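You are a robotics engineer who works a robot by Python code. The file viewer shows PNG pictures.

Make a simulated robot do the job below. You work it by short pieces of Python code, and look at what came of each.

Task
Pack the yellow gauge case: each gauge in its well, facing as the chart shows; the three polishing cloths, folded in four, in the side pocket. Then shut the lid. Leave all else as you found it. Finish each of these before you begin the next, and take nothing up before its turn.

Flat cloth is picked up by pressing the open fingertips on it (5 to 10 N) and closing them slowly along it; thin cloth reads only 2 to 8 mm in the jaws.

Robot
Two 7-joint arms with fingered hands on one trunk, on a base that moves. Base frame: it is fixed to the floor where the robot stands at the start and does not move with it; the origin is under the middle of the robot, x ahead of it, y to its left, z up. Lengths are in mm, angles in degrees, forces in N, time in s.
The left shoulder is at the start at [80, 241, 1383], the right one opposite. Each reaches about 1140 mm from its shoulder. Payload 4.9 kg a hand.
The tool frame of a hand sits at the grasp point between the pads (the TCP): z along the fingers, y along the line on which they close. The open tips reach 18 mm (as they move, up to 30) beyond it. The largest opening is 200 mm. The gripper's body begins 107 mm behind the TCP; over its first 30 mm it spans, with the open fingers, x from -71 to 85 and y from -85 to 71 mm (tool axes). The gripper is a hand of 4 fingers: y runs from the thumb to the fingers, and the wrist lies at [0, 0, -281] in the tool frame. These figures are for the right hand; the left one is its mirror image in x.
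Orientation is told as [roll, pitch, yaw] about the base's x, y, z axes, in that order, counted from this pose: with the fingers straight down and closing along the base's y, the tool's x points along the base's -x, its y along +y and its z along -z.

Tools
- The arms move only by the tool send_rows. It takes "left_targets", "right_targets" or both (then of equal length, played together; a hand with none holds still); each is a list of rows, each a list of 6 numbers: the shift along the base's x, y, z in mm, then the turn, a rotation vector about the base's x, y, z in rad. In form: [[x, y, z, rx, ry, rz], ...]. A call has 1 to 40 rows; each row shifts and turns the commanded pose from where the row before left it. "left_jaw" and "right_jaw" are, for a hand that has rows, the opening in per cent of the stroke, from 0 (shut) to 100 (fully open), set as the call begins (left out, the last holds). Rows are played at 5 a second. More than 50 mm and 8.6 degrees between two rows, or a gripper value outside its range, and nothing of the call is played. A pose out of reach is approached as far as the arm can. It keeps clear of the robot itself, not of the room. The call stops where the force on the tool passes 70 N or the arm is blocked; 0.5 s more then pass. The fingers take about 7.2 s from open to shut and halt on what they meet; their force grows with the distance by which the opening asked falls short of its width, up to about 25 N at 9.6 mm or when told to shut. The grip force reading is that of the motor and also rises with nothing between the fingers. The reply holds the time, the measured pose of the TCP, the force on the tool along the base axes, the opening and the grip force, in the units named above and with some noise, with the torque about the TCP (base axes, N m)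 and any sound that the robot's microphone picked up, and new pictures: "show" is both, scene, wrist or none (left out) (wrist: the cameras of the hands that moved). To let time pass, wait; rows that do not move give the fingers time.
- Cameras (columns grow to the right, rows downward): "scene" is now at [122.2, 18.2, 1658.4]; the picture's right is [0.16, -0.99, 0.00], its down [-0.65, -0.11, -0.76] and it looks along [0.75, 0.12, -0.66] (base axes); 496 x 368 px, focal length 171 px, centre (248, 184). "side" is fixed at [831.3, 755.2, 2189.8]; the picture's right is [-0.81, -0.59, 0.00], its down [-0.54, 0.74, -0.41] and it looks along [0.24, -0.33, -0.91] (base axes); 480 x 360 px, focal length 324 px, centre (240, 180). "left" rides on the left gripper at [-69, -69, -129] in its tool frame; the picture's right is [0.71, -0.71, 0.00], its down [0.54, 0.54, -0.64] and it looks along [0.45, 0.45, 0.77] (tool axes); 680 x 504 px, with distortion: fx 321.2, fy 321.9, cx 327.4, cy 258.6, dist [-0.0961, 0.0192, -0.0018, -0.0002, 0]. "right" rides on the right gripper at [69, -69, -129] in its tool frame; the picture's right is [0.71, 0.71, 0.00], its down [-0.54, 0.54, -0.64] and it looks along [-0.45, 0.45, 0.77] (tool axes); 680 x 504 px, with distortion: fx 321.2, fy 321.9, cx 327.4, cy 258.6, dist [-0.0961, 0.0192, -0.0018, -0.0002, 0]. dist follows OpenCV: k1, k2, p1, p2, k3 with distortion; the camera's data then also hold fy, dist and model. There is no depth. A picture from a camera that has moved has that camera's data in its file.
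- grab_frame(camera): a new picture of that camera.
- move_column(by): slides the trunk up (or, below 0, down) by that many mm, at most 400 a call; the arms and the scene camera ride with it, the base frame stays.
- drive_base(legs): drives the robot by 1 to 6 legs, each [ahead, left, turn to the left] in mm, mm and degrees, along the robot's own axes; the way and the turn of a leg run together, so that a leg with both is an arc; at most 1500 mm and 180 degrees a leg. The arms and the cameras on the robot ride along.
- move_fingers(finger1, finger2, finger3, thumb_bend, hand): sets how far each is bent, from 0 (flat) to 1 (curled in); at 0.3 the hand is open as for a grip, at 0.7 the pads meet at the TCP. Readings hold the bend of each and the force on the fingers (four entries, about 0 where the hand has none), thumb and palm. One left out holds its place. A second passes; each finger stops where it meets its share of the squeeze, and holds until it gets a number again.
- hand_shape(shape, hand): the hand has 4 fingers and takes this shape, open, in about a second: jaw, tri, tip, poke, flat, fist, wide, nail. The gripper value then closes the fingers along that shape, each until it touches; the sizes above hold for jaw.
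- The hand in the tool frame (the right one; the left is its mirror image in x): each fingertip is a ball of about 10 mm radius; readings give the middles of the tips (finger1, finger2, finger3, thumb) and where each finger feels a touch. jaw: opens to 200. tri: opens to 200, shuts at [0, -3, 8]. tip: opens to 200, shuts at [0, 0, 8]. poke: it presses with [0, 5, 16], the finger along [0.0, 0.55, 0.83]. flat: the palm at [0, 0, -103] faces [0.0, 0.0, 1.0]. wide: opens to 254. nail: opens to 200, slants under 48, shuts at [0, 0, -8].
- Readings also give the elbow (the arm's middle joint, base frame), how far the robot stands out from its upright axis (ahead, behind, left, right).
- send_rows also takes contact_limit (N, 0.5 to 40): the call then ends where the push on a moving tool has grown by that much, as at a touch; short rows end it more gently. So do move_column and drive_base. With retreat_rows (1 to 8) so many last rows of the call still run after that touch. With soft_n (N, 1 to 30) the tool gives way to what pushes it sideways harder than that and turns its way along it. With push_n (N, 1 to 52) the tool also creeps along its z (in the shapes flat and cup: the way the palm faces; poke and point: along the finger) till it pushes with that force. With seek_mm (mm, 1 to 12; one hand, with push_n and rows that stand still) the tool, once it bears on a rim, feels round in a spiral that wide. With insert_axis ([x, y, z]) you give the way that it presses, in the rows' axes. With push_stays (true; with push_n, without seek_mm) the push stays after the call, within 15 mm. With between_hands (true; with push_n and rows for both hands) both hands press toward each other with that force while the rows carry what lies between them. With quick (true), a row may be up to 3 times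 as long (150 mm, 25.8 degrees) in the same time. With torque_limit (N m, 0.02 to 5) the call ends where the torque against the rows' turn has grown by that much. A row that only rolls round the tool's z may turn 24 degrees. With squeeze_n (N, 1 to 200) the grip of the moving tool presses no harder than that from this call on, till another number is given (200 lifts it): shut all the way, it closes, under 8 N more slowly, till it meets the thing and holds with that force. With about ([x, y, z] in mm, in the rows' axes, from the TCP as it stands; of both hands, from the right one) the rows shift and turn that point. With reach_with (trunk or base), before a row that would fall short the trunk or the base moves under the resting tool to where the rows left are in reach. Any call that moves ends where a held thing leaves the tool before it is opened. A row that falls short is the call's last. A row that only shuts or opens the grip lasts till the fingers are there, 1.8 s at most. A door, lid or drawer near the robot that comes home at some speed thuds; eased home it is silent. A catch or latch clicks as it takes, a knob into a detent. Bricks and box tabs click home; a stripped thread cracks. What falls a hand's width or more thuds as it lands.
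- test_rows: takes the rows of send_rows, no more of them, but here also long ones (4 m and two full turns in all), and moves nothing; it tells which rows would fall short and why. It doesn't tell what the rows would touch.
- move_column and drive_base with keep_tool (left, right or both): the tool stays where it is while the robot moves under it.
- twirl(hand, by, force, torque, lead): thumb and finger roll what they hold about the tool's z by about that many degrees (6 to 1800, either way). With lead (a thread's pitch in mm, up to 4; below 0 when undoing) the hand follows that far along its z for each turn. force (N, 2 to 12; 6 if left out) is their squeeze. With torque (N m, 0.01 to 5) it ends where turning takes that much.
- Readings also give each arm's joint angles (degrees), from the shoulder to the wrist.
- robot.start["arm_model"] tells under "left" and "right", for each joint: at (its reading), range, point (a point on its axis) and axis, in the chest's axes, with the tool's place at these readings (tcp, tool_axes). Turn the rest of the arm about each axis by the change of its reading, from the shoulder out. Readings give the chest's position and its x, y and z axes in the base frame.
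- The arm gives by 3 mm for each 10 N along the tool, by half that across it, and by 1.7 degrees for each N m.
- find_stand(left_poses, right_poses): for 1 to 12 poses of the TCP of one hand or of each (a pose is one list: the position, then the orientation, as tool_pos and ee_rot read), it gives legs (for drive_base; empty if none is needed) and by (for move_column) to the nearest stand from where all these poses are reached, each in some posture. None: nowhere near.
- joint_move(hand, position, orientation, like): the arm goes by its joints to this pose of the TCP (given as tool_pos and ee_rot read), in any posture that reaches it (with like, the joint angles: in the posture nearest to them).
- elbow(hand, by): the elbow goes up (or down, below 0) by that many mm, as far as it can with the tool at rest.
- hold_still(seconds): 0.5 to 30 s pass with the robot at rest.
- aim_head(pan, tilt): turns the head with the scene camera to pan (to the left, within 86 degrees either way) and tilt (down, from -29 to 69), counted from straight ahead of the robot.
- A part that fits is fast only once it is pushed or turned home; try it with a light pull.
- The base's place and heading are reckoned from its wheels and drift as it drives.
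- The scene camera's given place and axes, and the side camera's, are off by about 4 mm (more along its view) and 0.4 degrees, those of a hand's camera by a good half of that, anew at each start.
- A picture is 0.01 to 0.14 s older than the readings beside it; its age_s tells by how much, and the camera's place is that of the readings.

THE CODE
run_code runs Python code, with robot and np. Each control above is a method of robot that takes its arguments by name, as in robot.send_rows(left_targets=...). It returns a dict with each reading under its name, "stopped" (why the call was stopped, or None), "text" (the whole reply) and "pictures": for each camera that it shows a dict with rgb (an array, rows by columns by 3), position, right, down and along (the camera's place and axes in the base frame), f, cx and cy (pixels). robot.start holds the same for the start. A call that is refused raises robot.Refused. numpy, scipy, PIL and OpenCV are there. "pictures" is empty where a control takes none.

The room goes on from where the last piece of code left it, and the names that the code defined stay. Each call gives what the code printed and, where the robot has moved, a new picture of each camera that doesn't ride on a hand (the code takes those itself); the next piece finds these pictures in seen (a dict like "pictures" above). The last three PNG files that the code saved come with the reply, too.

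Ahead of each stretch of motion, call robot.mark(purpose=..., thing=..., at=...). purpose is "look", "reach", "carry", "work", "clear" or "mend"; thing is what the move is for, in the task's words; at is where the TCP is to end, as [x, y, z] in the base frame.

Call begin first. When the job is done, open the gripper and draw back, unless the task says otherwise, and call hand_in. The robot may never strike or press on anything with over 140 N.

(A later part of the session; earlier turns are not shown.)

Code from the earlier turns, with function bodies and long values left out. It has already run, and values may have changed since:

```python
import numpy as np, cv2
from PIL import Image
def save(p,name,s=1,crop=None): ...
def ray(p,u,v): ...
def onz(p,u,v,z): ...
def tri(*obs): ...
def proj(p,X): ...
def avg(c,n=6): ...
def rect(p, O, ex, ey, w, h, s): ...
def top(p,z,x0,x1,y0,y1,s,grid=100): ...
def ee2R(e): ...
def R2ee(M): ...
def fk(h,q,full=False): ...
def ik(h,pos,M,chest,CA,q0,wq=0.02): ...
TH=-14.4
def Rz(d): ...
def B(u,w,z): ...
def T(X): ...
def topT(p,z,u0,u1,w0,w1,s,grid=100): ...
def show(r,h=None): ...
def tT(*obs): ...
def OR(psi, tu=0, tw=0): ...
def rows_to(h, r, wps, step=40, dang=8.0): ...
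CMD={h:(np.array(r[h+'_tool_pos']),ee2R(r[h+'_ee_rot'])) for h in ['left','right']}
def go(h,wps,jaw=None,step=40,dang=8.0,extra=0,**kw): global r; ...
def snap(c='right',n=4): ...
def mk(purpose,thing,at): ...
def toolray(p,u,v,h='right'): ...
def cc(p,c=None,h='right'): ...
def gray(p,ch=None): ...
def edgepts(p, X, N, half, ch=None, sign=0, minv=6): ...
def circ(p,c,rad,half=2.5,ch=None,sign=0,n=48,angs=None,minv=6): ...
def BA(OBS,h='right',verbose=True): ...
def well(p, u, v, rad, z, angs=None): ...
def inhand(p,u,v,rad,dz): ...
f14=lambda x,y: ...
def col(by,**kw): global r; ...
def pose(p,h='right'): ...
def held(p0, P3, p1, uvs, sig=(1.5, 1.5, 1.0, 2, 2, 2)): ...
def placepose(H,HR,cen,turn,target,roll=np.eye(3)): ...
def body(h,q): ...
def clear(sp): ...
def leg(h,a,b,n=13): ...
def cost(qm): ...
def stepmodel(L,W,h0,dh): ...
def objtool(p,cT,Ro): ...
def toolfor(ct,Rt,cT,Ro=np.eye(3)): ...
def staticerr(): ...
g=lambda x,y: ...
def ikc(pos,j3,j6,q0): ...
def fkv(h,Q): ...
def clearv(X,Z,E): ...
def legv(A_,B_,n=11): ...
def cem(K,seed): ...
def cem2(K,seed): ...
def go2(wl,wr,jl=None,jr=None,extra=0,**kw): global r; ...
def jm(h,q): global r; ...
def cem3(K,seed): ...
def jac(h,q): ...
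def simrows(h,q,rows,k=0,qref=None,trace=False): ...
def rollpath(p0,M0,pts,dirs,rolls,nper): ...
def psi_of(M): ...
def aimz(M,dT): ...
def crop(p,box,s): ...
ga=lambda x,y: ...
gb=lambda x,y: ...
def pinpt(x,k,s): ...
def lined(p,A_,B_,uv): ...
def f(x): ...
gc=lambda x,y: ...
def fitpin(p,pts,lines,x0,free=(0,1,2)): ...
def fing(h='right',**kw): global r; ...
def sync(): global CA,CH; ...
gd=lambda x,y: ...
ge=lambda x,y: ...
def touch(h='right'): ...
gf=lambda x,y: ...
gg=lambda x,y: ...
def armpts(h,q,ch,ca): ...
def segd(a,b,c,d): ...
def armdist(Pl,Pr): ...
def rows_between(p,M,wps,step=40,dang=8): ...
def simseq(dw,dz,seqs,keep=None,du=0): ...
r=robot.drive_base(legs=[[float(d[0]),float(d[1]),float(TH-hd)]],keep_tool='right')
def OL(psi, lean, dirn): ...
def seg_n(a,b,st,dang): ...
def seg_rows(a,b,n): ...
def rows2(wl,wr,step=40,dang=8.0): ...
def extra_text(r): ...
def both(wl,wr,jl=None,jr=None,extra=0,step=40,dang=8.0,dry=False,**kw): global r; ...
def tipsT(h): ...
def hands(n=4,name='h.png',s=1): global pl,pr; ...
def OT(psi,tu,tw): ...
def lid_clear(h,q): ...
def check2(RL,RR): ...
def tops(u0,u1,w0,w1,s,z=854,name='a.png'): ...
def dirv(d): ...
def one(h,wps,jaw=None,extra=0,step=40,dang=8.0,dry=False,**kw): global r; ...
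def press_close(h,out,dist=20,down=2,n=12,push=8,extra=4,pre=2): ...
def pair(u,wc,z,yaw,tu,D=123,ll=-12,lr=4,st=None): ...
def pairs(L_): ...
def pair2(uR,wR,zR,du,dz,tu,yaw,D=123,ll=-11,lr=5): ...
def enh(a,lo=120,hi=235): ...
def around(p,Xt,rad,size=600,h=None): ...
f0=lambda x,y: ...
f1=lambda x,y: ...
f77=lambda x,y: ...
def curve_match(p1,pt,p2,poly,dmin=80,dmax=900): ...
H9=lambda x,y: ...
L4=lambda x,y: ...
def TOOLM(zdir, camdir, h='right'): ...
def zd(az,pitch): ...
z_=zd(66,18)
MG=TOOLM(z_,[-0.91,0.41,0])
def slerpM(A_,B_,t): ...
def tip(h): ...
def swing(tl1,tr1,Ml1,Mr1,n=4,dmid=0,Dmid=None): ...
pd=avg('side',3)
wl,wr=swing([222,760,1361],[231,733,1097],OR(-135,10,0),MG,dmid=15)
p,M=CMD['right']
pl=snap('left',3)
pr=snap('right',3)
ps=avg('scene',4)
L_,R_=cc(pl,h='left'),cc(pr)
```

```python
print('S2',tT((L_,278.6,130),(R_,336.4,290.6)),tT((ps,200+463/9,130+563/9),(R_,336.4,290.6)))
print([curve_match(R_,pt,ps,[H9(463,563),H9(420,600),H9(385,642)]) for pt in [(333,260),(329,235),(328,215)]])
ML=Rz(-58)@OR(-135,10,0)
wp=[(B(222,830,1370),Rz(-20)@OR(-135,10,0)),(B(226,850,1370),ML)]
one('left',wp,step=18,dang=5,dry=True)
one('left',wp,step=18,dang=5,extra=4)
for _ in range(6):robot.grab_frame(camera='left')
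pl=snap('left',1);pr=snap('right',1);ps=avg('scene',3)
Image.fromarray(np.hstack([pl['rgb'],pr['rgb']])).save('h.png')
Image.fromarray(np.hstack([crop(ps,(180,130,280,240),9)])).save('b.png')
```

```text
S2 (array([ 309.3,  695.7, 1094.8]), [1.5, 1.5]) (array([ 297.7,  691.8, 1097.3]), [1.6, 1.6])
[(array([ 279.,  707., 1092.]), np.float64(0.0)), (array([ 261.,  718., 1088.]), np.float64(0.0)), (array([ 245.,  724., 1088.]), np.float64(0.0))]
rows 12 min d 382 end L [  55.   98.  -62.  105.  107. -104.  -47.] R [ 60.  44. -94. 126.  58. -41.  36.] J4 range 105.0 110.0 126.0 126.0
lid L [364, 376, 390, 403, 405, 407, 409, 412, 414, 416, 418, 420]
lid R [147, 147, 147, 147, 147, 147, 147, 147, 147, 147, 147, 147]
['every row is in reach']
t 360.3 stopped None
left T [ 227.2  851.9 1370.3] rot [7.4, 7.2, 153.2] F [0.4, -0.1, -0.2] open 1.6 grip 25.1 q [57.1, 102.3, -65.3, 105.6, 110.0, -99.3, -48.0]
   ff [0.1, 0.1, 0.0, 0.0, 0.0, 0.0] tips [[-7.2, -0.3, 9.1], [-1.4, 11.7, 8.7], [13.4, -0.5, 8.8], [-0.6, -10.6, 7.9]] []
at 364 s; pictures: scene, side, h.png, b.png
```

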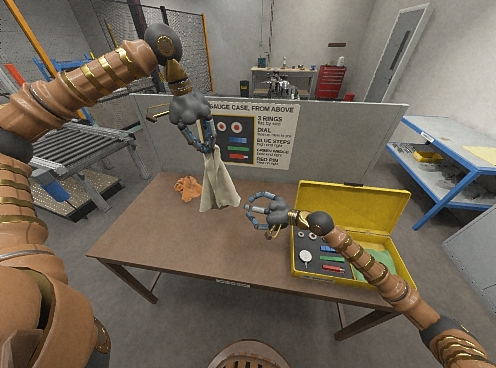

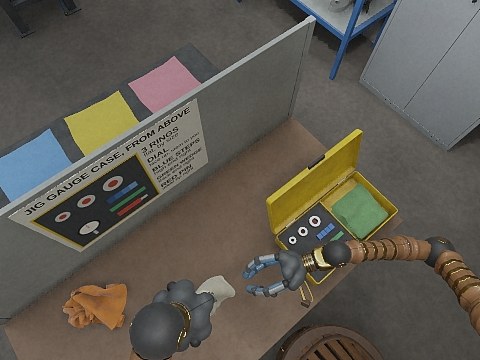

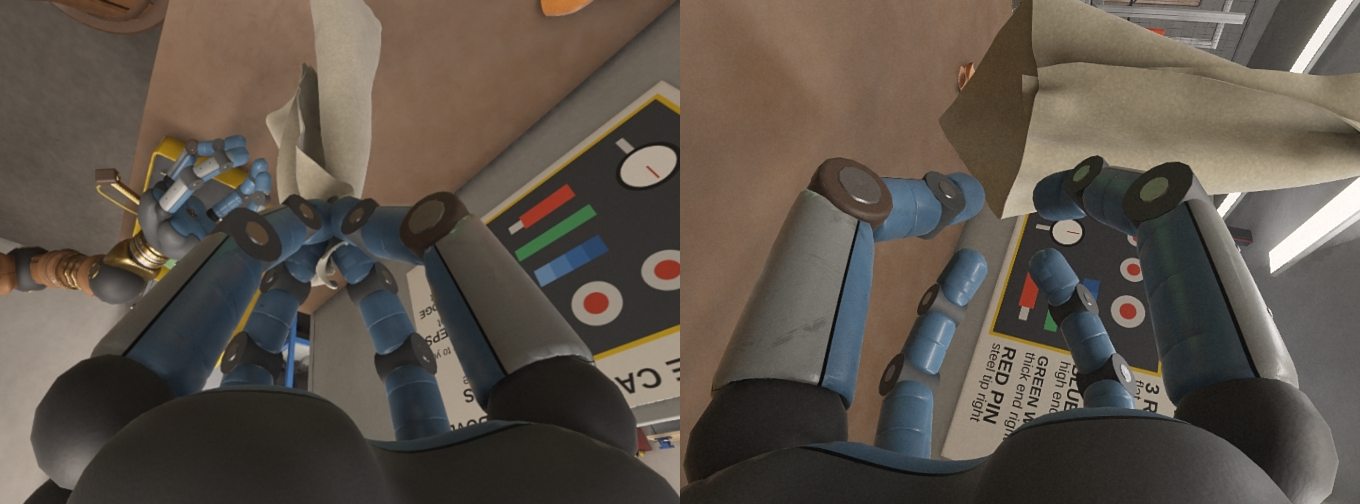

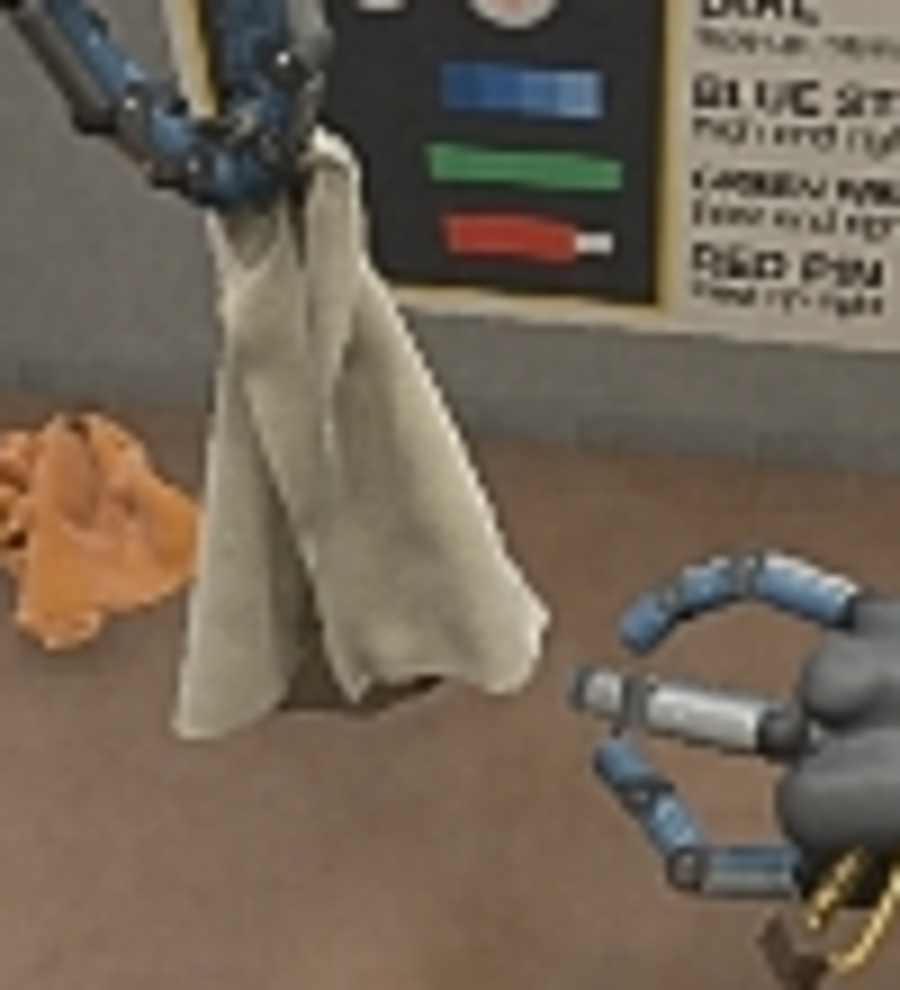

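```python
pl=snap('left',3);pr=snap('right',3);ps=avg('scene',6);pd=avg('side',6)
L_,R_=cc(pl,h='left'),cc(pr)
Image.fromarray(np.hstack([crop(pl,(240,40,360,220),5),crop(pr,(270,60,440,240),5)])).save('a.png')
Image.fromarray(np.hstack([crop(ps,(195,160,255,220),12),crop(pd,(190,260,262,332),10)])).save('b.png')
```

```text
at 364 s; pictures: a.png, b.png
```

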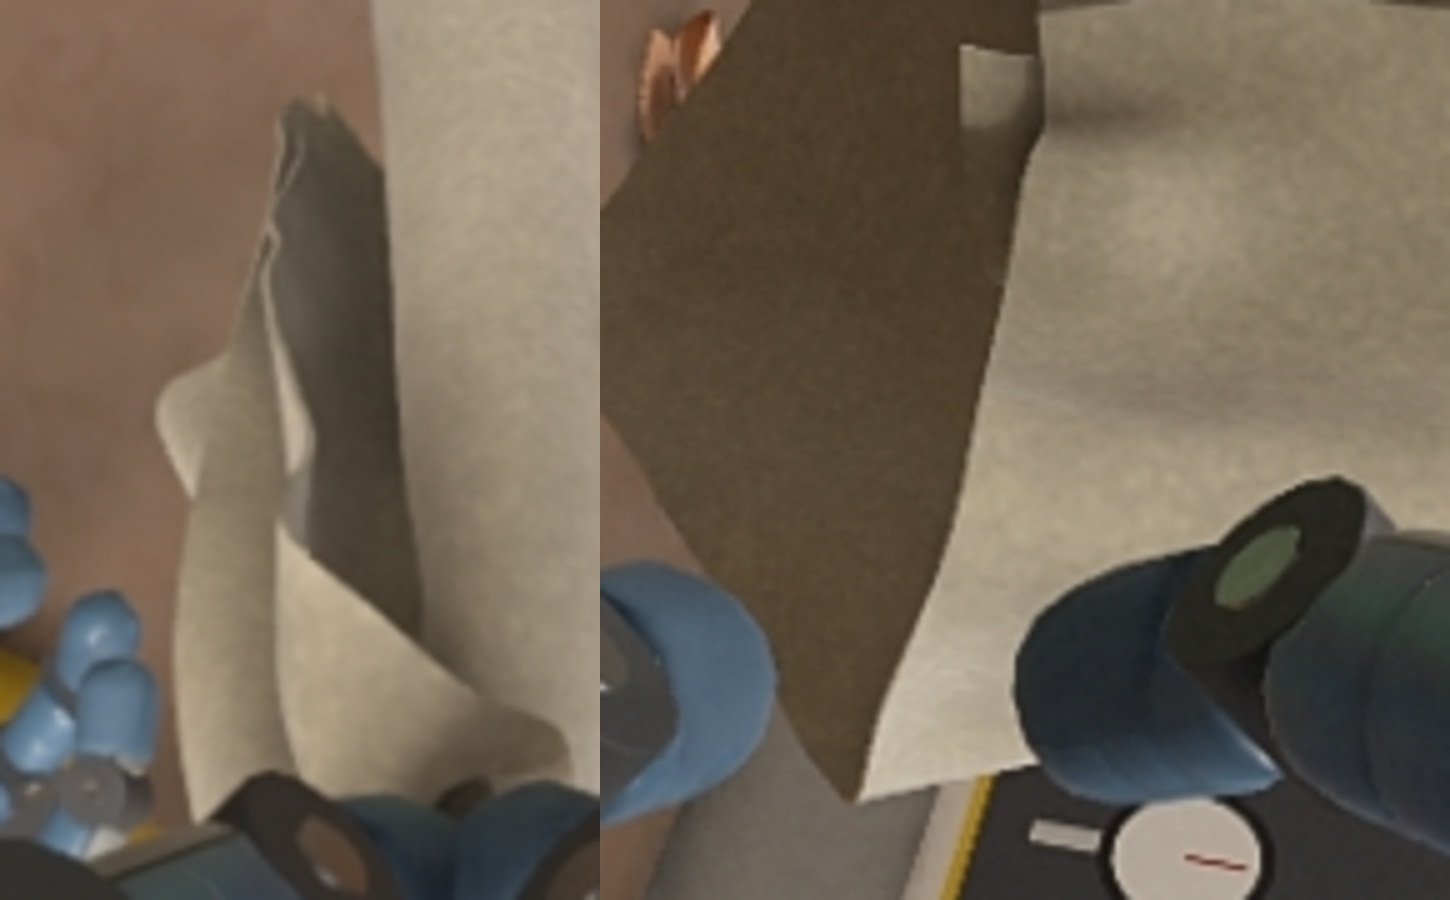

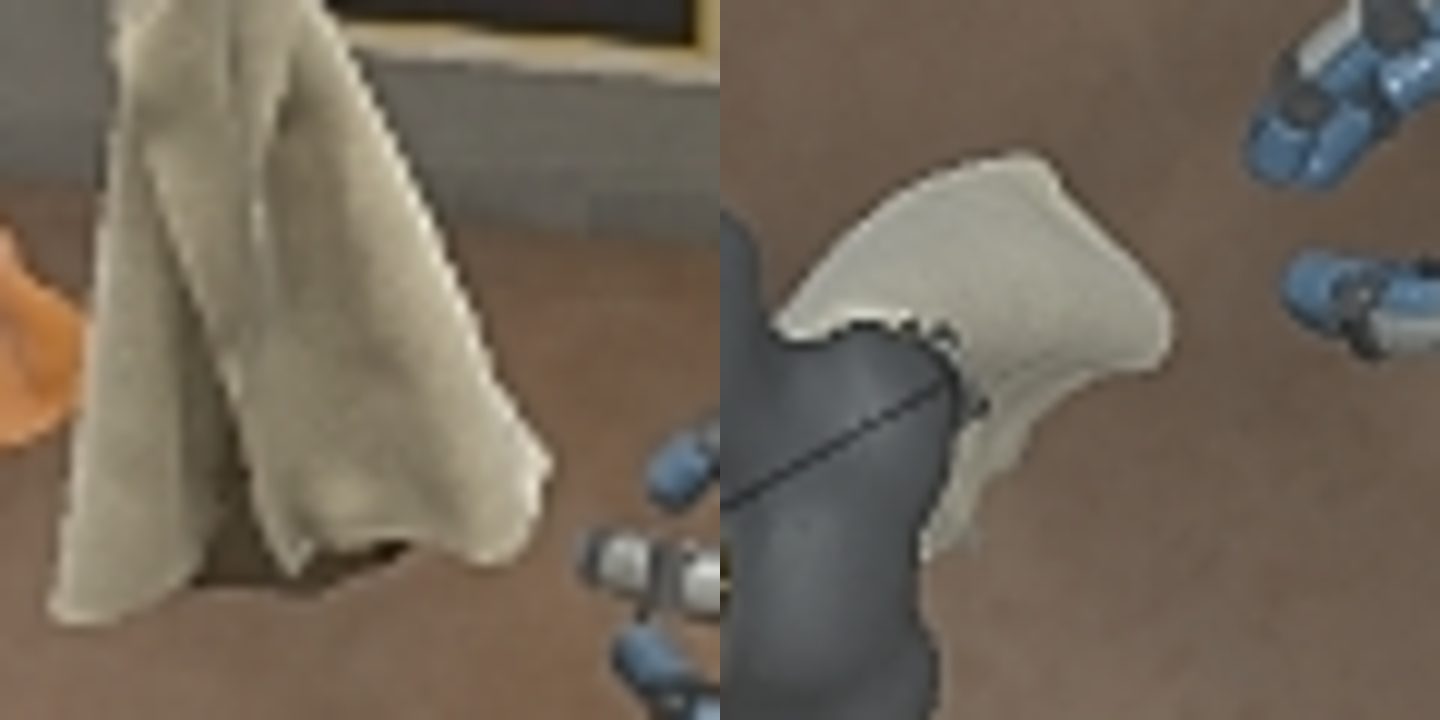

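```python
def shiftcam(p,du,dw,dz=0):
    q=dict(p);q['position']=np.array(p['position'])+B(du,dw,dz)-B(0,0,0);return q
SD=shiftcam(pd,-7,-14)
print('tips in side',[(proj(SD,B(*t))-[190,260]).round(1)*10+[720,0] for t in tipsT('right')])
print('tips in head',[((proj(ps,B(*t))-[195,160])*12).round() for t in tipsT('right')])
S10=lambda x,y:(190+(x-720)/10,260+y/10);R5=lambda x,y:(270+(x-600)/5,60+y/5)
poly=[S10(*x) for x in [(1000,155),(1035,158),(1065,195),(1110,250),(1165,305),(1168,350),(1140,372),(1080,378),(1030,425),(1010,470),(970,490),(935,555)]]
print('corner',tT((R_,*R5(857,803)),(SD,*S10(1035,158))),tT((R_,*R5(857,803)),(ps,241,198.5)))
for pt in [(857,803),(872,740),(890,680),(925,610),(950,540),(970,450),(990,350),(1015,230),(1043,130)]:
    print(pt,curve_match(R_,R5(*pt),SD,poly,dmin=100,dmax=400))
up_=[S10(*x) for x in [(1035,158),(1000,155),(940,175),(880,215),(820,275),(780,325)]]
for pt in [(330,219),(355,213),(500,196),(560,190)]: print('up',curve_match(R_,pt,SD,up_,dmin=100,dmax=400))
```

```text
tips in side [array([1311.,  275.]), array([1273.,  141.]), array([1311.,  148.]), array([1349.,  279.])]
tips in head [array([610., 543.]), array([675., 468.]), array([704., 559.]), array([642., 636.])]
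corner (array([ 280.1,  742.8, 1072.4]), [2.0, 2.0]) (array([ 274.3,  739. , 1073.7]), [2.0, 2.0])
(857, 803) (array([ 281.,  741., 1073.]), np.float64(1.2))
(872, 740) (array([ 267.,  744., 1076.]), np.float64(0.0))
(890, 680) (array([ 250.,  744., 1081.]), np.float64(0.0))
(925, 610) (array([ 232.,  744., 1089.]), np.float64(0.0))
(950, 540) (array([ 216.,  742., 1095.]), np.float64(0.0))
(970, 450) (array([ 205.,  747., 1097.]), np.float64(0.0))
(990, 350) (array([ 206.,  765., 1095.]), np.float64(0.0))
(1015, 230) (array([ 213.,  797., 1090.]), np.float64(0.0))
(1043, 130) (array([ 207.,  811., 1091.]), np.float64(0.0))
up (array([ 279.,  743., 1080.]), np.float64(0.7))
up (array([ 284.,  756., 1097.]), np.float64(0.0))
up (array([ 276.,  789., 1208.]), np.float64(0.0))
up (array([ 269.,  799., 1251.]), np.float64(0.0))
at 364 s; pictures: none, as the robot has not moved
```

```python
ML=Rz(-133)@OR(-135,10,0)
z_=zd(88,18);MG=TOOLM(z_,[-0.93,-0.1,0.3])
wl=[(B(325,850,1370),ML)];wr=[(B(228,690,1112),MG)]
both(wl,wr,step=18,dang=5,dry=True)
both(wl,wr,step=18,dang=5,extra=4,jr=22)
for _ in range(8):robot.grab_frame(camera='left')
pl=snap('left',1);pr=snap('right',1);ps=avg('scene',4);pd=avg('side',4)
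Image.fromarray(np.hstack([pl['rgb'],pr['rgb']])).save('h.png')
Image.fromarray(np.hstack([crop(ps,(195,160,255,220),12),crop(pd,(190,260,262,332),10)])).save('b.png')
```

```text
rows 15 min d 433 end L [  39.   99.  -66.   75.  105. -115. -134.] R [ 48.  52. -84. 108. 102. -48.  11.] J4 range 75.0 104.0 108.0 125.0
lid L [417, 416, 414, 412, 411, 409, 408, 406, 405, 404, 402, 401, 400, 399, 398]
lid R [144, 140, 137, 133, 128, 124, 119, 114, 110, 105, 100, 96, 91, 87, 82]
['every row is in reach']
t 368.6 stopped None
left T [ 325.1  852.1 1370.6] rot [7.3, 7.0, 78.2] F [1.2, -0.4, -0.9] open 1.6 grip 25.0 q [42.3, 107.4, -77.3, 75.8, 114.6, -106.7, -137.2]
right T [ 225.8  688.1 1112. ] rot [57.6, 55.5, -44.2] F [0.9, -6.3, -3.5] open 44.5 grip 0.0 q [48.5, 52.1, -84.2, 108.2, 102.3, -48.0, 11.2]
   left ff [0.0, 0.0, 0.0, 0.0, 0.0, 0.1] tips [[-7.2, -0.3, 9.1], [-1.4, 11.7, 8.7], [13.4, -0.5, 8.8], [-0.6, -10.6, 7.9]]
   right ff [0.1, 0.0, 0.1, 0.0, 0.1, 0.1] tips [[31.3, -0.7, 8.1], [-0.1, 32.4, 8.6], [-31.1, -0.1, 8.3], [-0.3, -32.3, 8.8]]
at 371 s; pictures: scene, side, h.png, b.png
```

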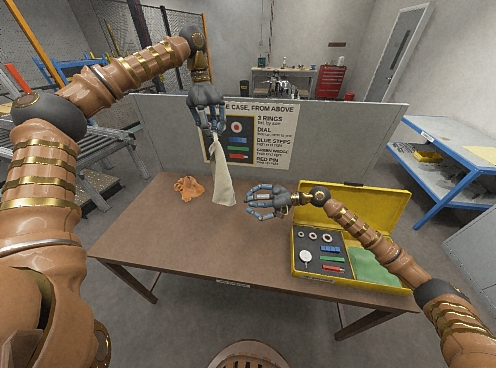

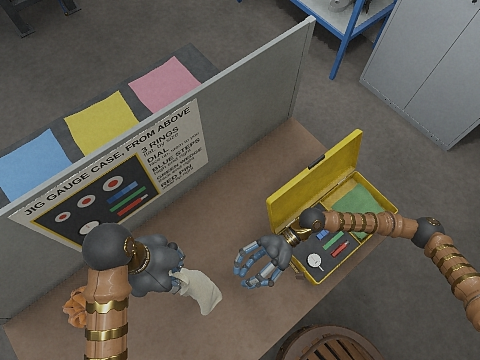

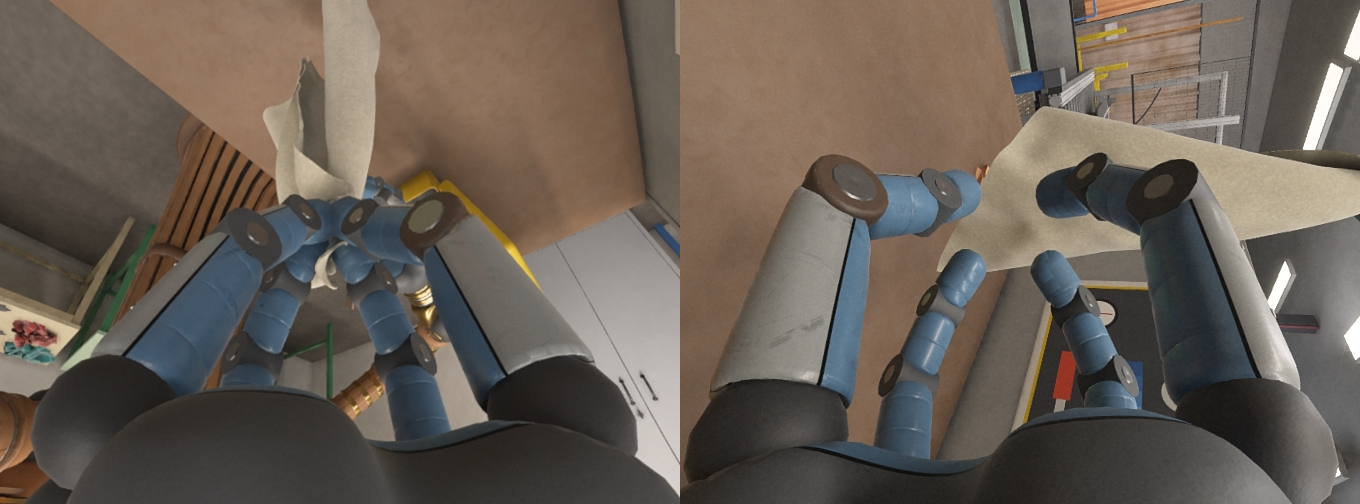

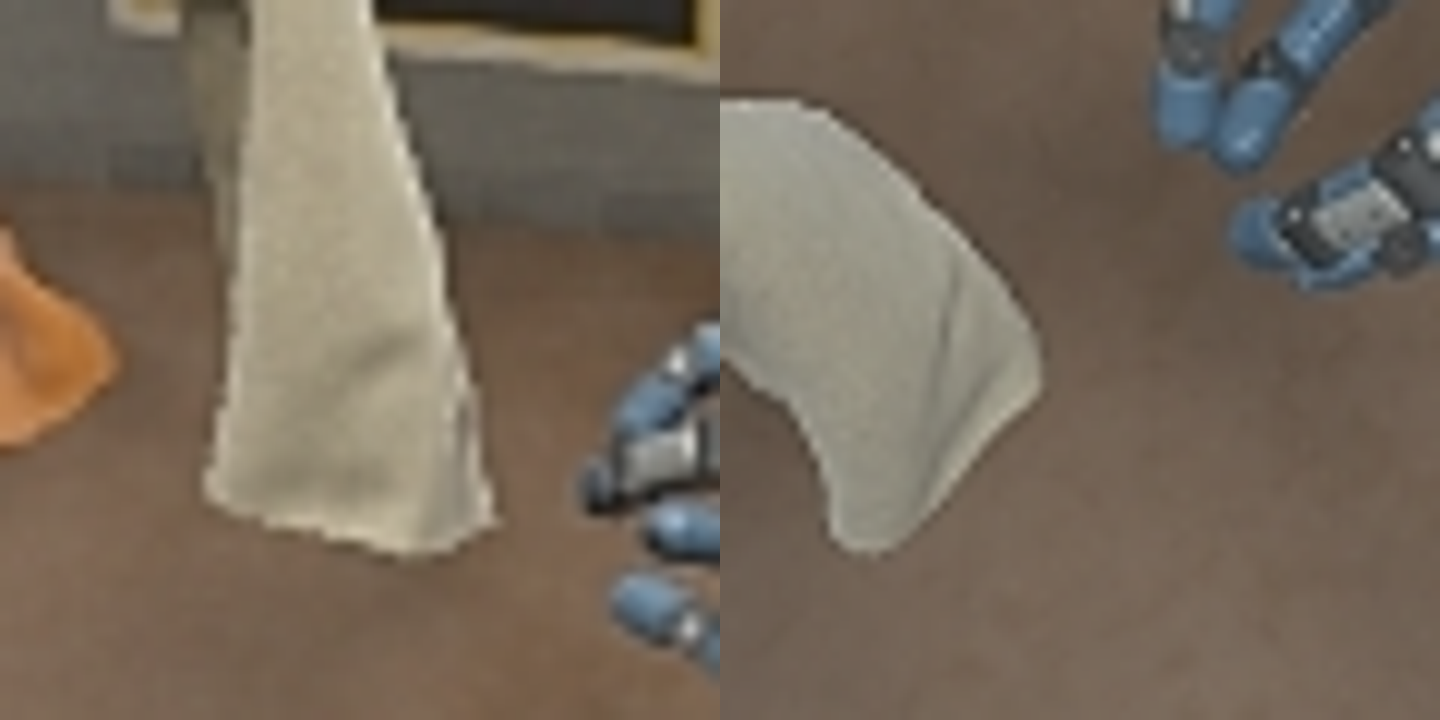

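```python
pr=snap('right',3);ps=avg('scene',6);pd=avg('side',6);R_=cc(pr);SD=shiftcam(pd,-7,-14)
Image.fromarray(crop(pr,(230,90,480,300),5)).save('a.png')
H12=lambda x,y:(195+x/12,160+y/12)
print('corner',tT((R_,257,271),(ps,*H12(497,522))),tT((R_,257,271),(SD,*S10(1040,385))))
poly=[S10(*x) for x in [(1040,375),(1035,395),(990,435),(940,495),(890,548),(850,552)]]
for pt in [(258,268),(268,240),(290,205),(312,163),(340,130),(365,107)]: print(pt,curve_match(R_,pt,SD,poly,dmin=100,dmax=400))
up_=[S10(*x) for x in [(1040,385),(1035,335),(1000,280),(940,215),(880,155),(810,105)]]
for pt in [(258,271),(320,268),(350,265),(400,256),(460,249)]: print('up',curve_match(R_,pt,SD,up_,dmin=100,dmax=400),curve_match(R_,pt,ps,[H12(*x) for x in [(497,522),(482,470),(470,370),(440,250),(400,110),(375,20)]],dmin=100,dmax=400))
```

```text
corner (array([344.3, 781.6, 959.5]), [3.9, 3.9]) (array([ 258. ,  756.9, 1015.3]), [43.1, 43.1])
(258, 268) (array([ 292.,  733., 1014.]), np.float64(24.4))
(268, 240) (array([ 277.,  752., 1022.]), np.float64(17.8))
(290, 205) (array([ 256.,  770., 1045.]), np.float64(10.2))
(312, 163) (array([ 228.,  784., 1068.]), np.float64(1.3))
(340, 130) (array([ 218.,  815., 1086.]), np.float64(0.0))
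(365, 107) (array([ 213.,  842., 1102.]), np.float64(0.0))
up (array([356., 790., 955.]), np.float64(0.0)) (array([355., 788., 956.]), np.float64(0.0))
up (array([ 350.,  790., 1036.]), np.float64(0.8)) (array([ 353.,  793., 1034.]), np.float64(0.0))
up (array([ 344.,  790., 1070.]), np.float64(1.2)) (array([ 350.,  795., 1068.]), np.float64(0.1))
up (array([ 333.,  791., 1121.]), np.float64(0.6)) (array([ 340.,  798., 1120.]), np.float64(0.0))
up (array([ 324.,  790., 1174.]), np.float64(1.1)) (array([ 340.,  807., 1174.]), np.float64(0.0))
at 371 s; pictures: a.png
```

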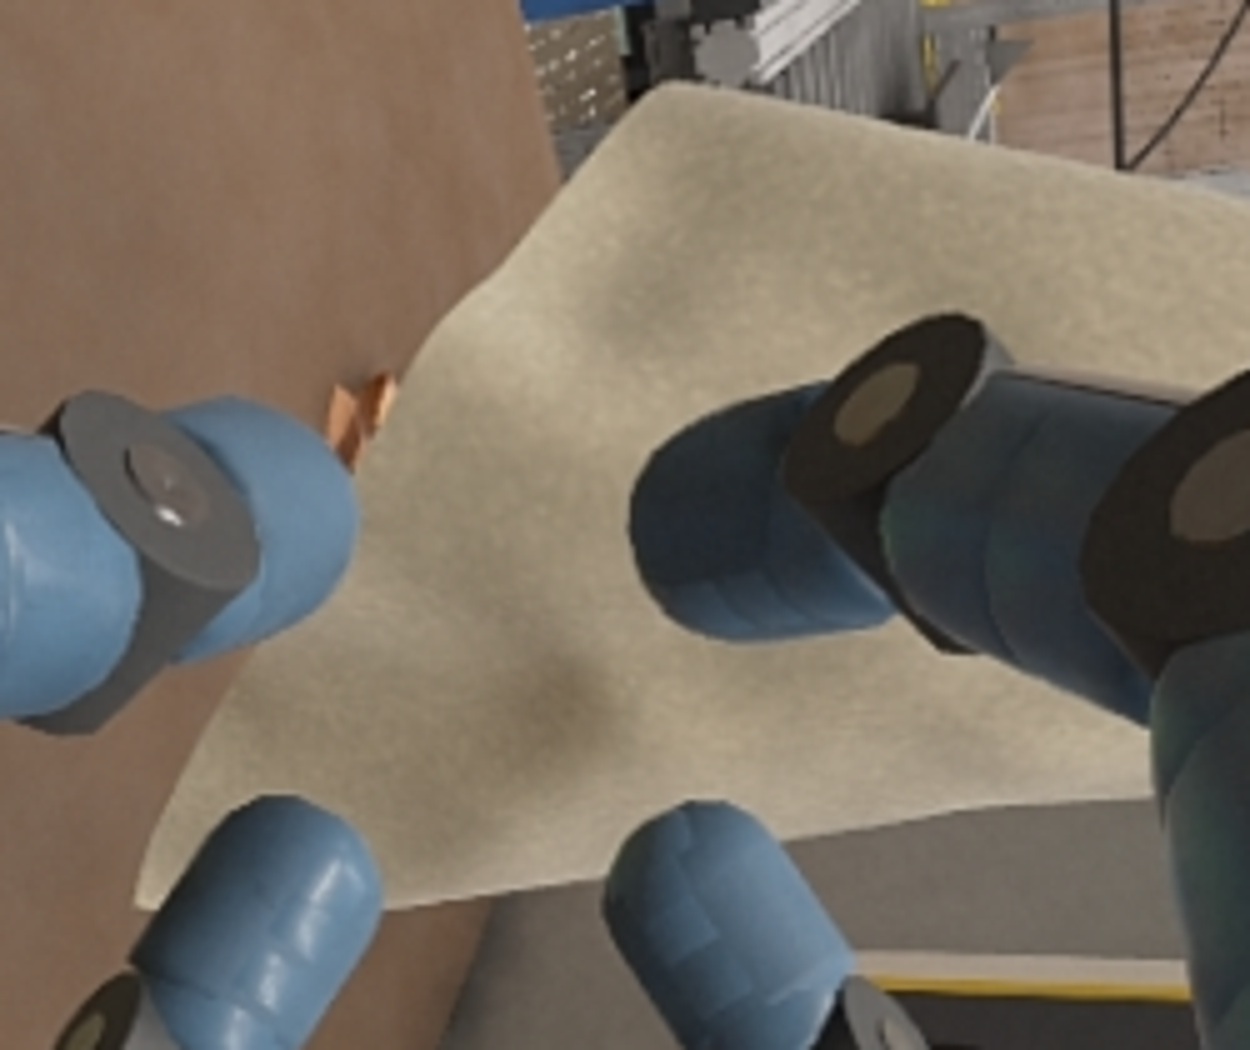

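```python
ML=Rz(-88)@OR(-135,10,0)
z_=zd(22,24);MG=TOOLM(z_,[-0.37,0.93,0.0])
G=np.array([275,778,1118.])
wl=[(B(325,852,1370),Rz(-113)@OR(-135,10,0)),(B(325,852,1370),ML)]
wr=[(B(185,690,1140),slerpM(CMD['right'][1],MG,0.5)),(B(*(G-z_*105)),MG)]
both(wl,wr,step=18,dang=6,dry=True)
mk('reach','cream polishing cloth',B(*G))
both(wl,wr,step=18,dang=6,extra=4,jr=48)
for _ in range(8):robot.grab_frame(camera='left')
pl=snap('left',1);pr=snap('right',2);ps=avg('scene',4);pd=avg('side',4)
Image.fromarray(np.hstack([pl['rgb'],pr['rgb']])).save('h.png')
Image.fromarray(np.hstack([crop(ps,(195,160,255,220),12),crop(pd,(170,250,242,322),10)])).save('b.png')
```

```text
rows 12 min d 348 end L [ 48. 111. -80.  83. 117. -96. -93.] R [ 19.  37. -80. 135. -12. -94.  92.] J4 range 76.0 83.0 114.0 139.0
lid L [401, 401, 402, 403, 403, 404, 404, 404, 404, 404, 405, 405]
lid R [104, 124, 144, 163, 179, 193, 204, 215, 227, 238, 250, 262]
['every row is in reach']
t 375.1 stopped None
left T [ 325.2  853.9 1370.7] rot [7.4, 6.9, 123.1] F [0.9, 0.5, -1.3] open 1.6 grip 24.7 q [48.0, 110.4, -79.2, 82.8, 117.0, -95.9, -92.6]
right T [ 184.4  740.8 1160.6] rot [57.7, 40.5, -104.8] F [0.8, -1.8, -3.8] open 96.2 grip 0.0 q [19.1, 37.1, -79.9, 135.2, -11.3, -93.8, 93.0]
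   left ff [0.0, 0.1, 0.1, 0.0, 0.0, 0.0] tips [[-7.2, -0.3, 9.1], [-1.4, 11.7, 8.7], [13.4, -0.5, 8.8], [-0.6, -10.6, 7.9]]
   right ff [0.0, 0.0, 0.0, 0.1, 0.0, 0.0] tips [[58.0, 0.2, 8.4], [-0.9, 57.5, 8.6], [-58.1, 0.1, 8.4], [-0.5, -56.7, 8.0]]
at 378 s; pictures: scene, side, h.png, b.png
```

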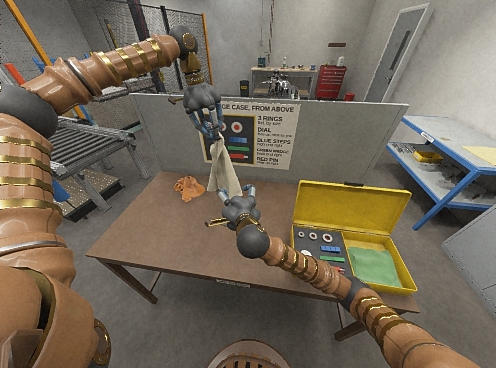

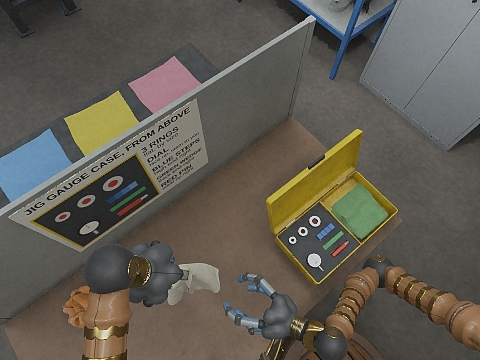

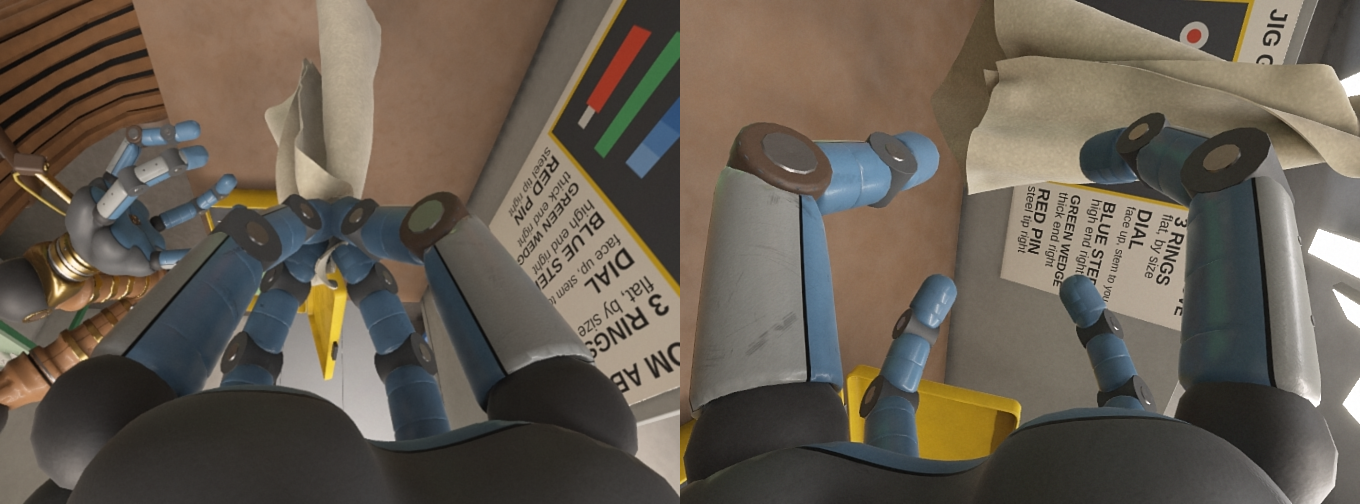

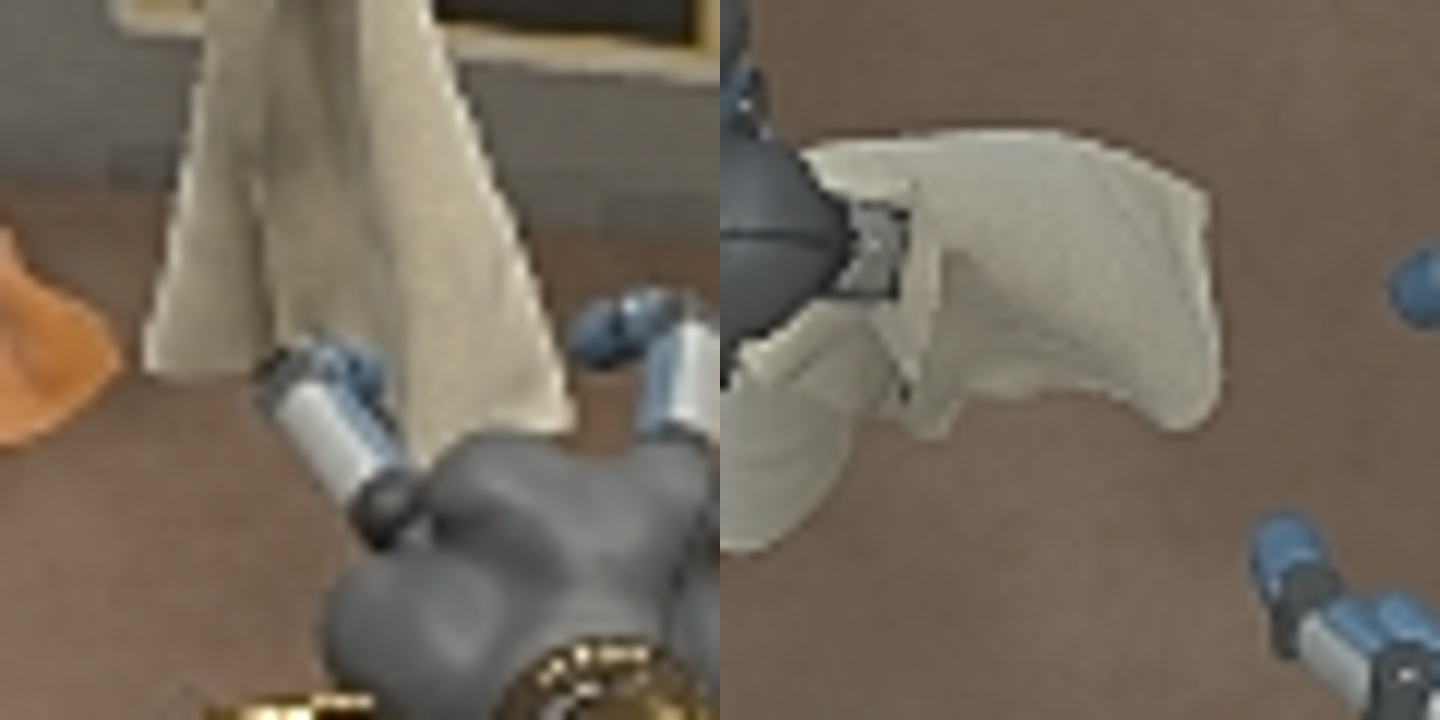

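```python
pr=snap('right',3);pd=avg('side',6);pl=snap('left',3);R_=cc(pr);L_=cc(pl,h='left');SD=shiftcam(pd,-7,-14)
print(T(r['right_elbow']))
Image.fromarray(crop(pr,(240,30,440,210),6)).save('a.png')
S10=lambda x,y:(170+(x-720)/10,250+y/10)
poly=[S10(*x) for x in [(930,435),(955,420),(970,395),(1060,388),(1130,410),(1180,432),(1215,400),(1220,360),(1205,260),(1210,200)]]
for pt in [(317,60),(320,85),(316,100),(309,115),(301,126),(292,136),(289,150),(288,170),(288,192)]: print(pt,curve_match(R_,pt,SD,poly,dmin=100,dmax=400))
print('left cam poly',[curve_match(R_,pt,L_,[(303,60),(297,92),(285,102),(270,107),(264,113),(268,128),(277,150)],dmin=100,dmax=400) for pt in [(309,115),(301,126),(292,136),(289,150),(288,170)]])
print([(proj(SD,B(*t))-[170,250]).round(1)*10+[720,0] for t in tipsT('right')])
```

```text
[ -55.31383209  307.91781368 1032.        ]
(317, 60) (array([ 296.,  851., 1087.]), np.float64(0.0))
(320, 85) (array([ 293.,  832., 1094.]), np.float64(0.0))
(316, 100) (array([ 283.,  819., 1097.]), np.float64(0.0))
(309, 115) (array([ 268.,  806., 1100.]), np.float64(0.0))
(301, 126) (array([ 253.,  797., 1102.]), np.float64(0.0))
(292, 136) (array([ 244.,  790., 1101.]), np.float64(0.0))
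(289, 150) (array([ 245.,  780., 1099.]), np.float64(0.0))
(288, 170) (array([ 262.,  765., 1091.]), np.float64(0.0))
(288, 192) (array([ 296.,  742., 1075.]), np.float64(0.0))
left cam poly [(array([ 285.,  808., 1091.]), np.float64(0.1)), (array([ 264.,  798., 1096.]), np.float64(0.0)), (array([ 251.,  790., 1097.]), np.float64(0.1)), (array([ 251.,  780., 1096.]), np.float64(0.1)), (array([ 253.,  766., 1096.]), np.float64(0.0))]
[array([1282.,  538.]), array([1420.,  280.]), array([1511.,  365.]), array([1388.,  607.])]
at 378 s; pictures: a.png
```

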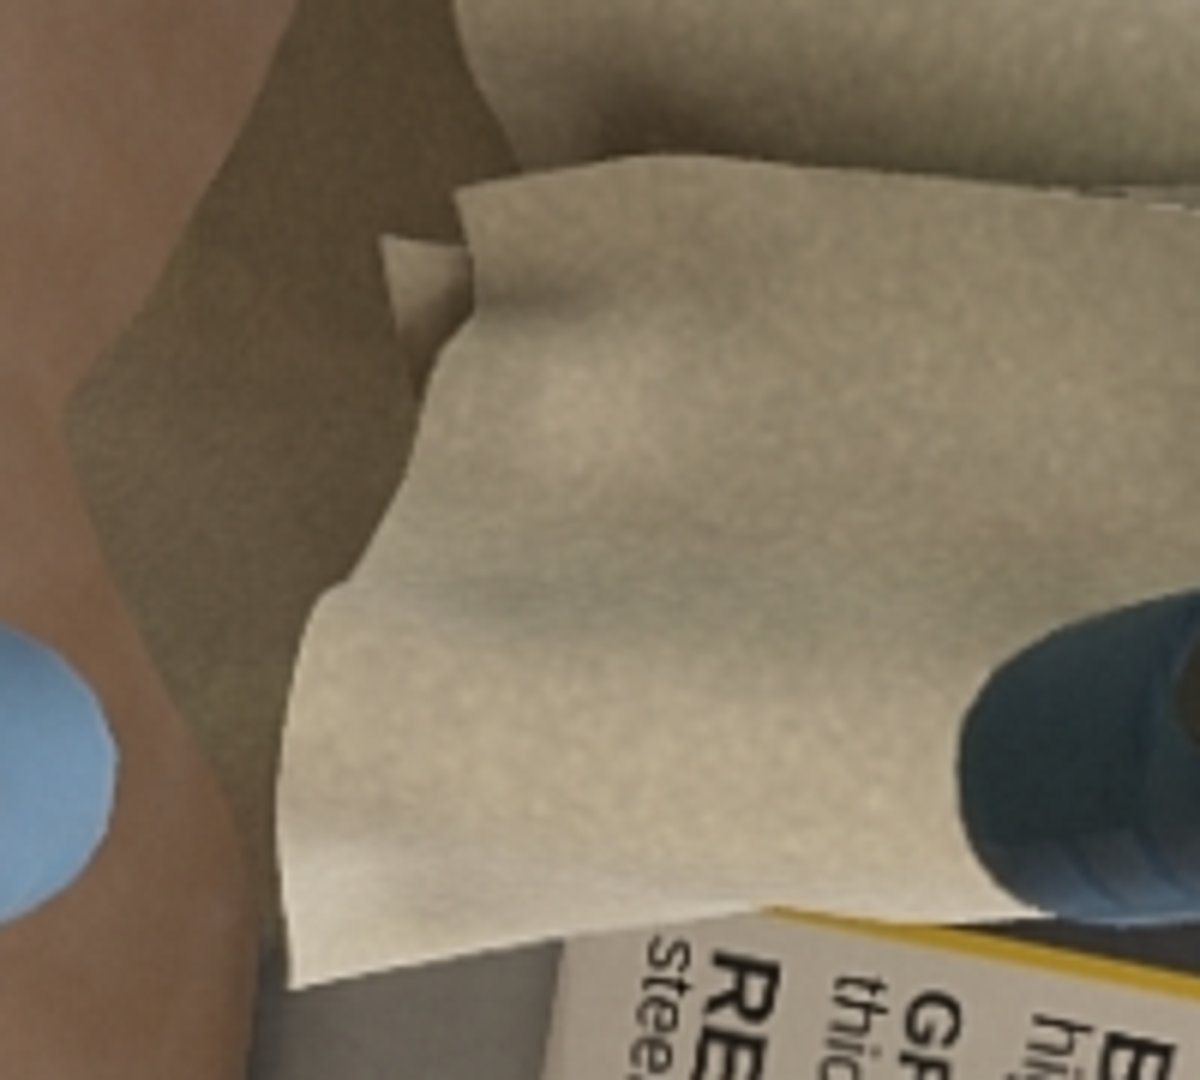

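```python
z_=zd(8,22);tp=np.array([0.275,0.24,0.93]);MG=TOOLM(z_,[-0.14,0.97,-0.2])
G=np.array([278,789,1107.])
wp=[(B(*(G-26*tp-z_*65)),MG,25),(B(*(G-26*tp-z_*12)),MG,18)]
one('right',wp,dry=True)
one('right',wp,jaw=45)
pl=snap('left',1);pr=snap('right',2);pd=avg('side',3)
Image.fromarray(np.hstack([pl['rgb'],pr['rgb']])).save('h.png')
Image.fromarray(crop(pd,(170,250,262,332),10)).save('b.png')
```

```text
rows 6 min d 334 end L [ 48. 110. -79.  83. 117. -96. -93.] R [  9.  40. -80. 115. -23. -93.  99.] J4 range 83.0 83.0 115.0 131.0
lid L [403, 403, 403, 403, 403, 403]
lid R [263, 267, 272, 264, 258, 252]
['every row is in reach']
t 379.4 stopped None
right T [ 258.3  779.7 1087.8] rot [64.2, 31.5, -110.7] F [1.5, -0.9, -4.0] open 89.3 grip 0.0 q [8.8, 40.5, -80.3, 114.6, -22.8, -92.7, 98.9]
   ff [0.0, 0.0, 0.1, 0.1, 0.1, 0.0] tips [[53.7, -0.3, 8.2], [0.1, 55.0, 7.8], [-55.5, -0.6, 8.0], [-0.4, -54.7, 7.6]] []
at 381 s; pictures: scene, side, h.png, b.png
```

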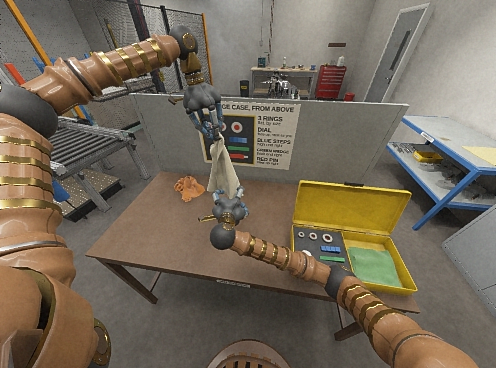

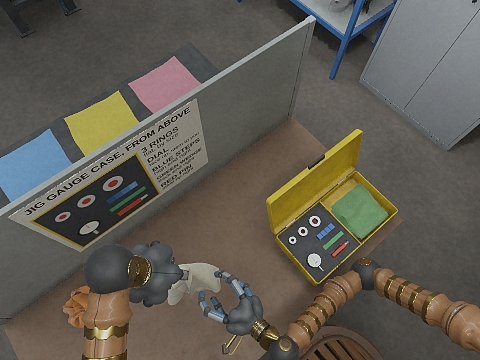

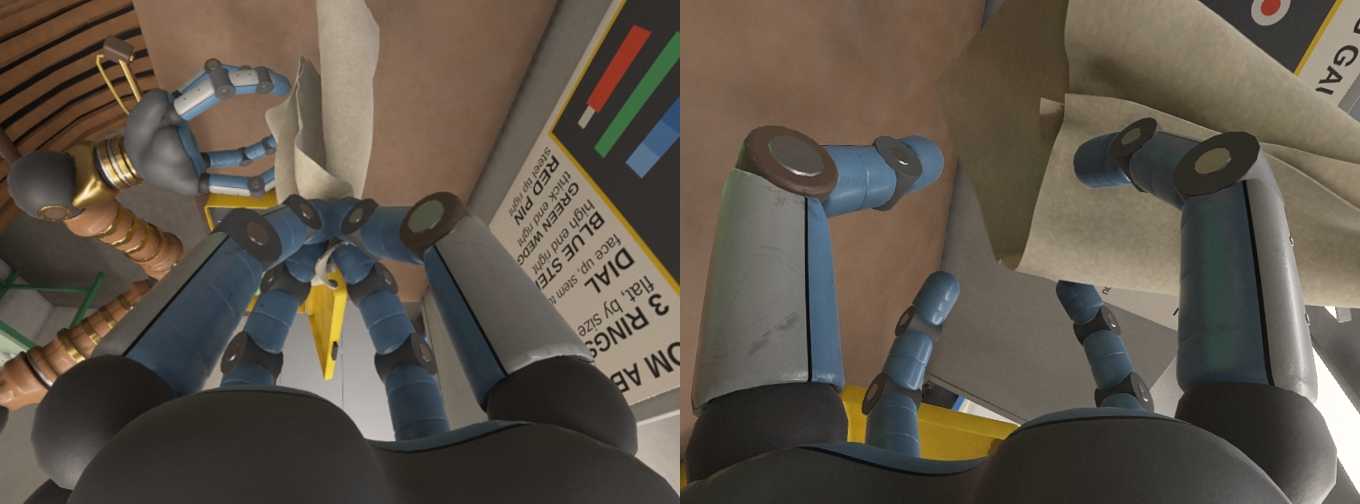

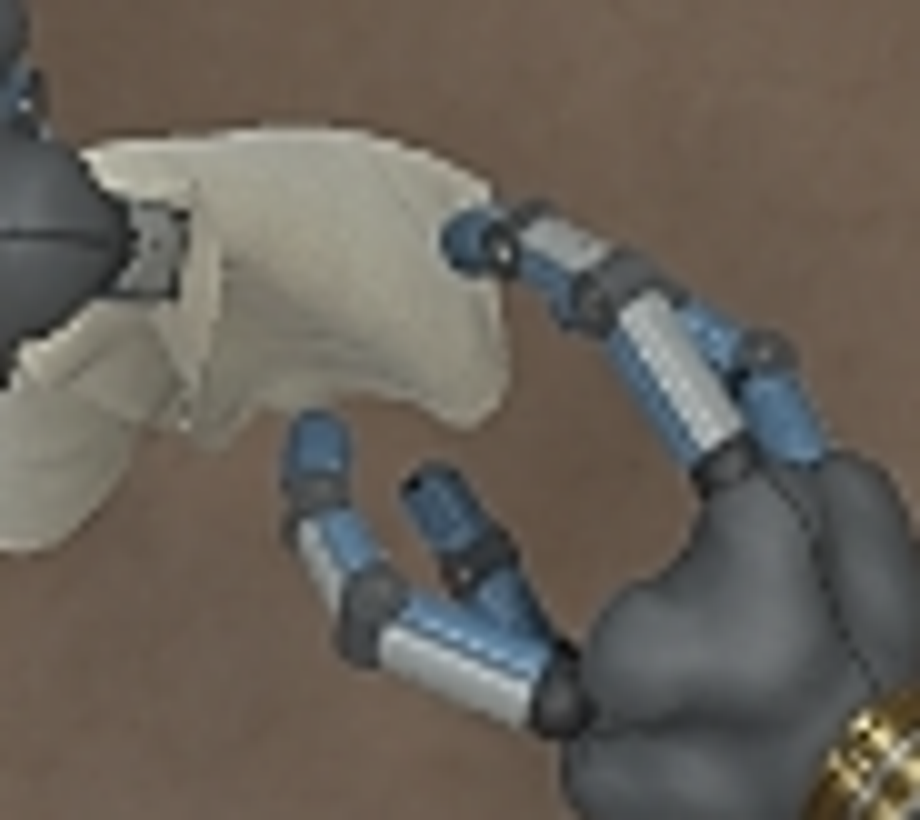

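```python
mk('work','cream polishing cloth',B(*(G-z_*12)))
one('right',[(B(*(G-z_*12)),MG,2.0)],jaw=0,extra=4)
pl=snap('left',1);pr=snap('right',2);pd=avg('side',3)
Image.fromarray(np.hstack([pl['rgb'],pr['rgb']])).save('h.png')
Image.fromarray(crop(pd,(170,250,262,332),10)).save('b.png')
```

```text
t 384.7 stopped None
right T [ 266.   785.6 1112.3] rot [64.2, 31.5, -110.7] F [1.0, -2.1, -5.8] open 0.0 grip 25.1 q [6.4, 42.3, -76.9, 114.5, -20.9, -94.0, 97.5]
   ff [0.0, 0.0, 0.0, 0.1, 0.0, 0.0] tips [[16.9, -1.4, 9.7], [-1.4, 9.1, 12.1], [-10.9, 1.5, 11.3], [-0.2, -12.5, 8.8]] []
at 385 s; pictures: scene, side, h.png, b.png
```

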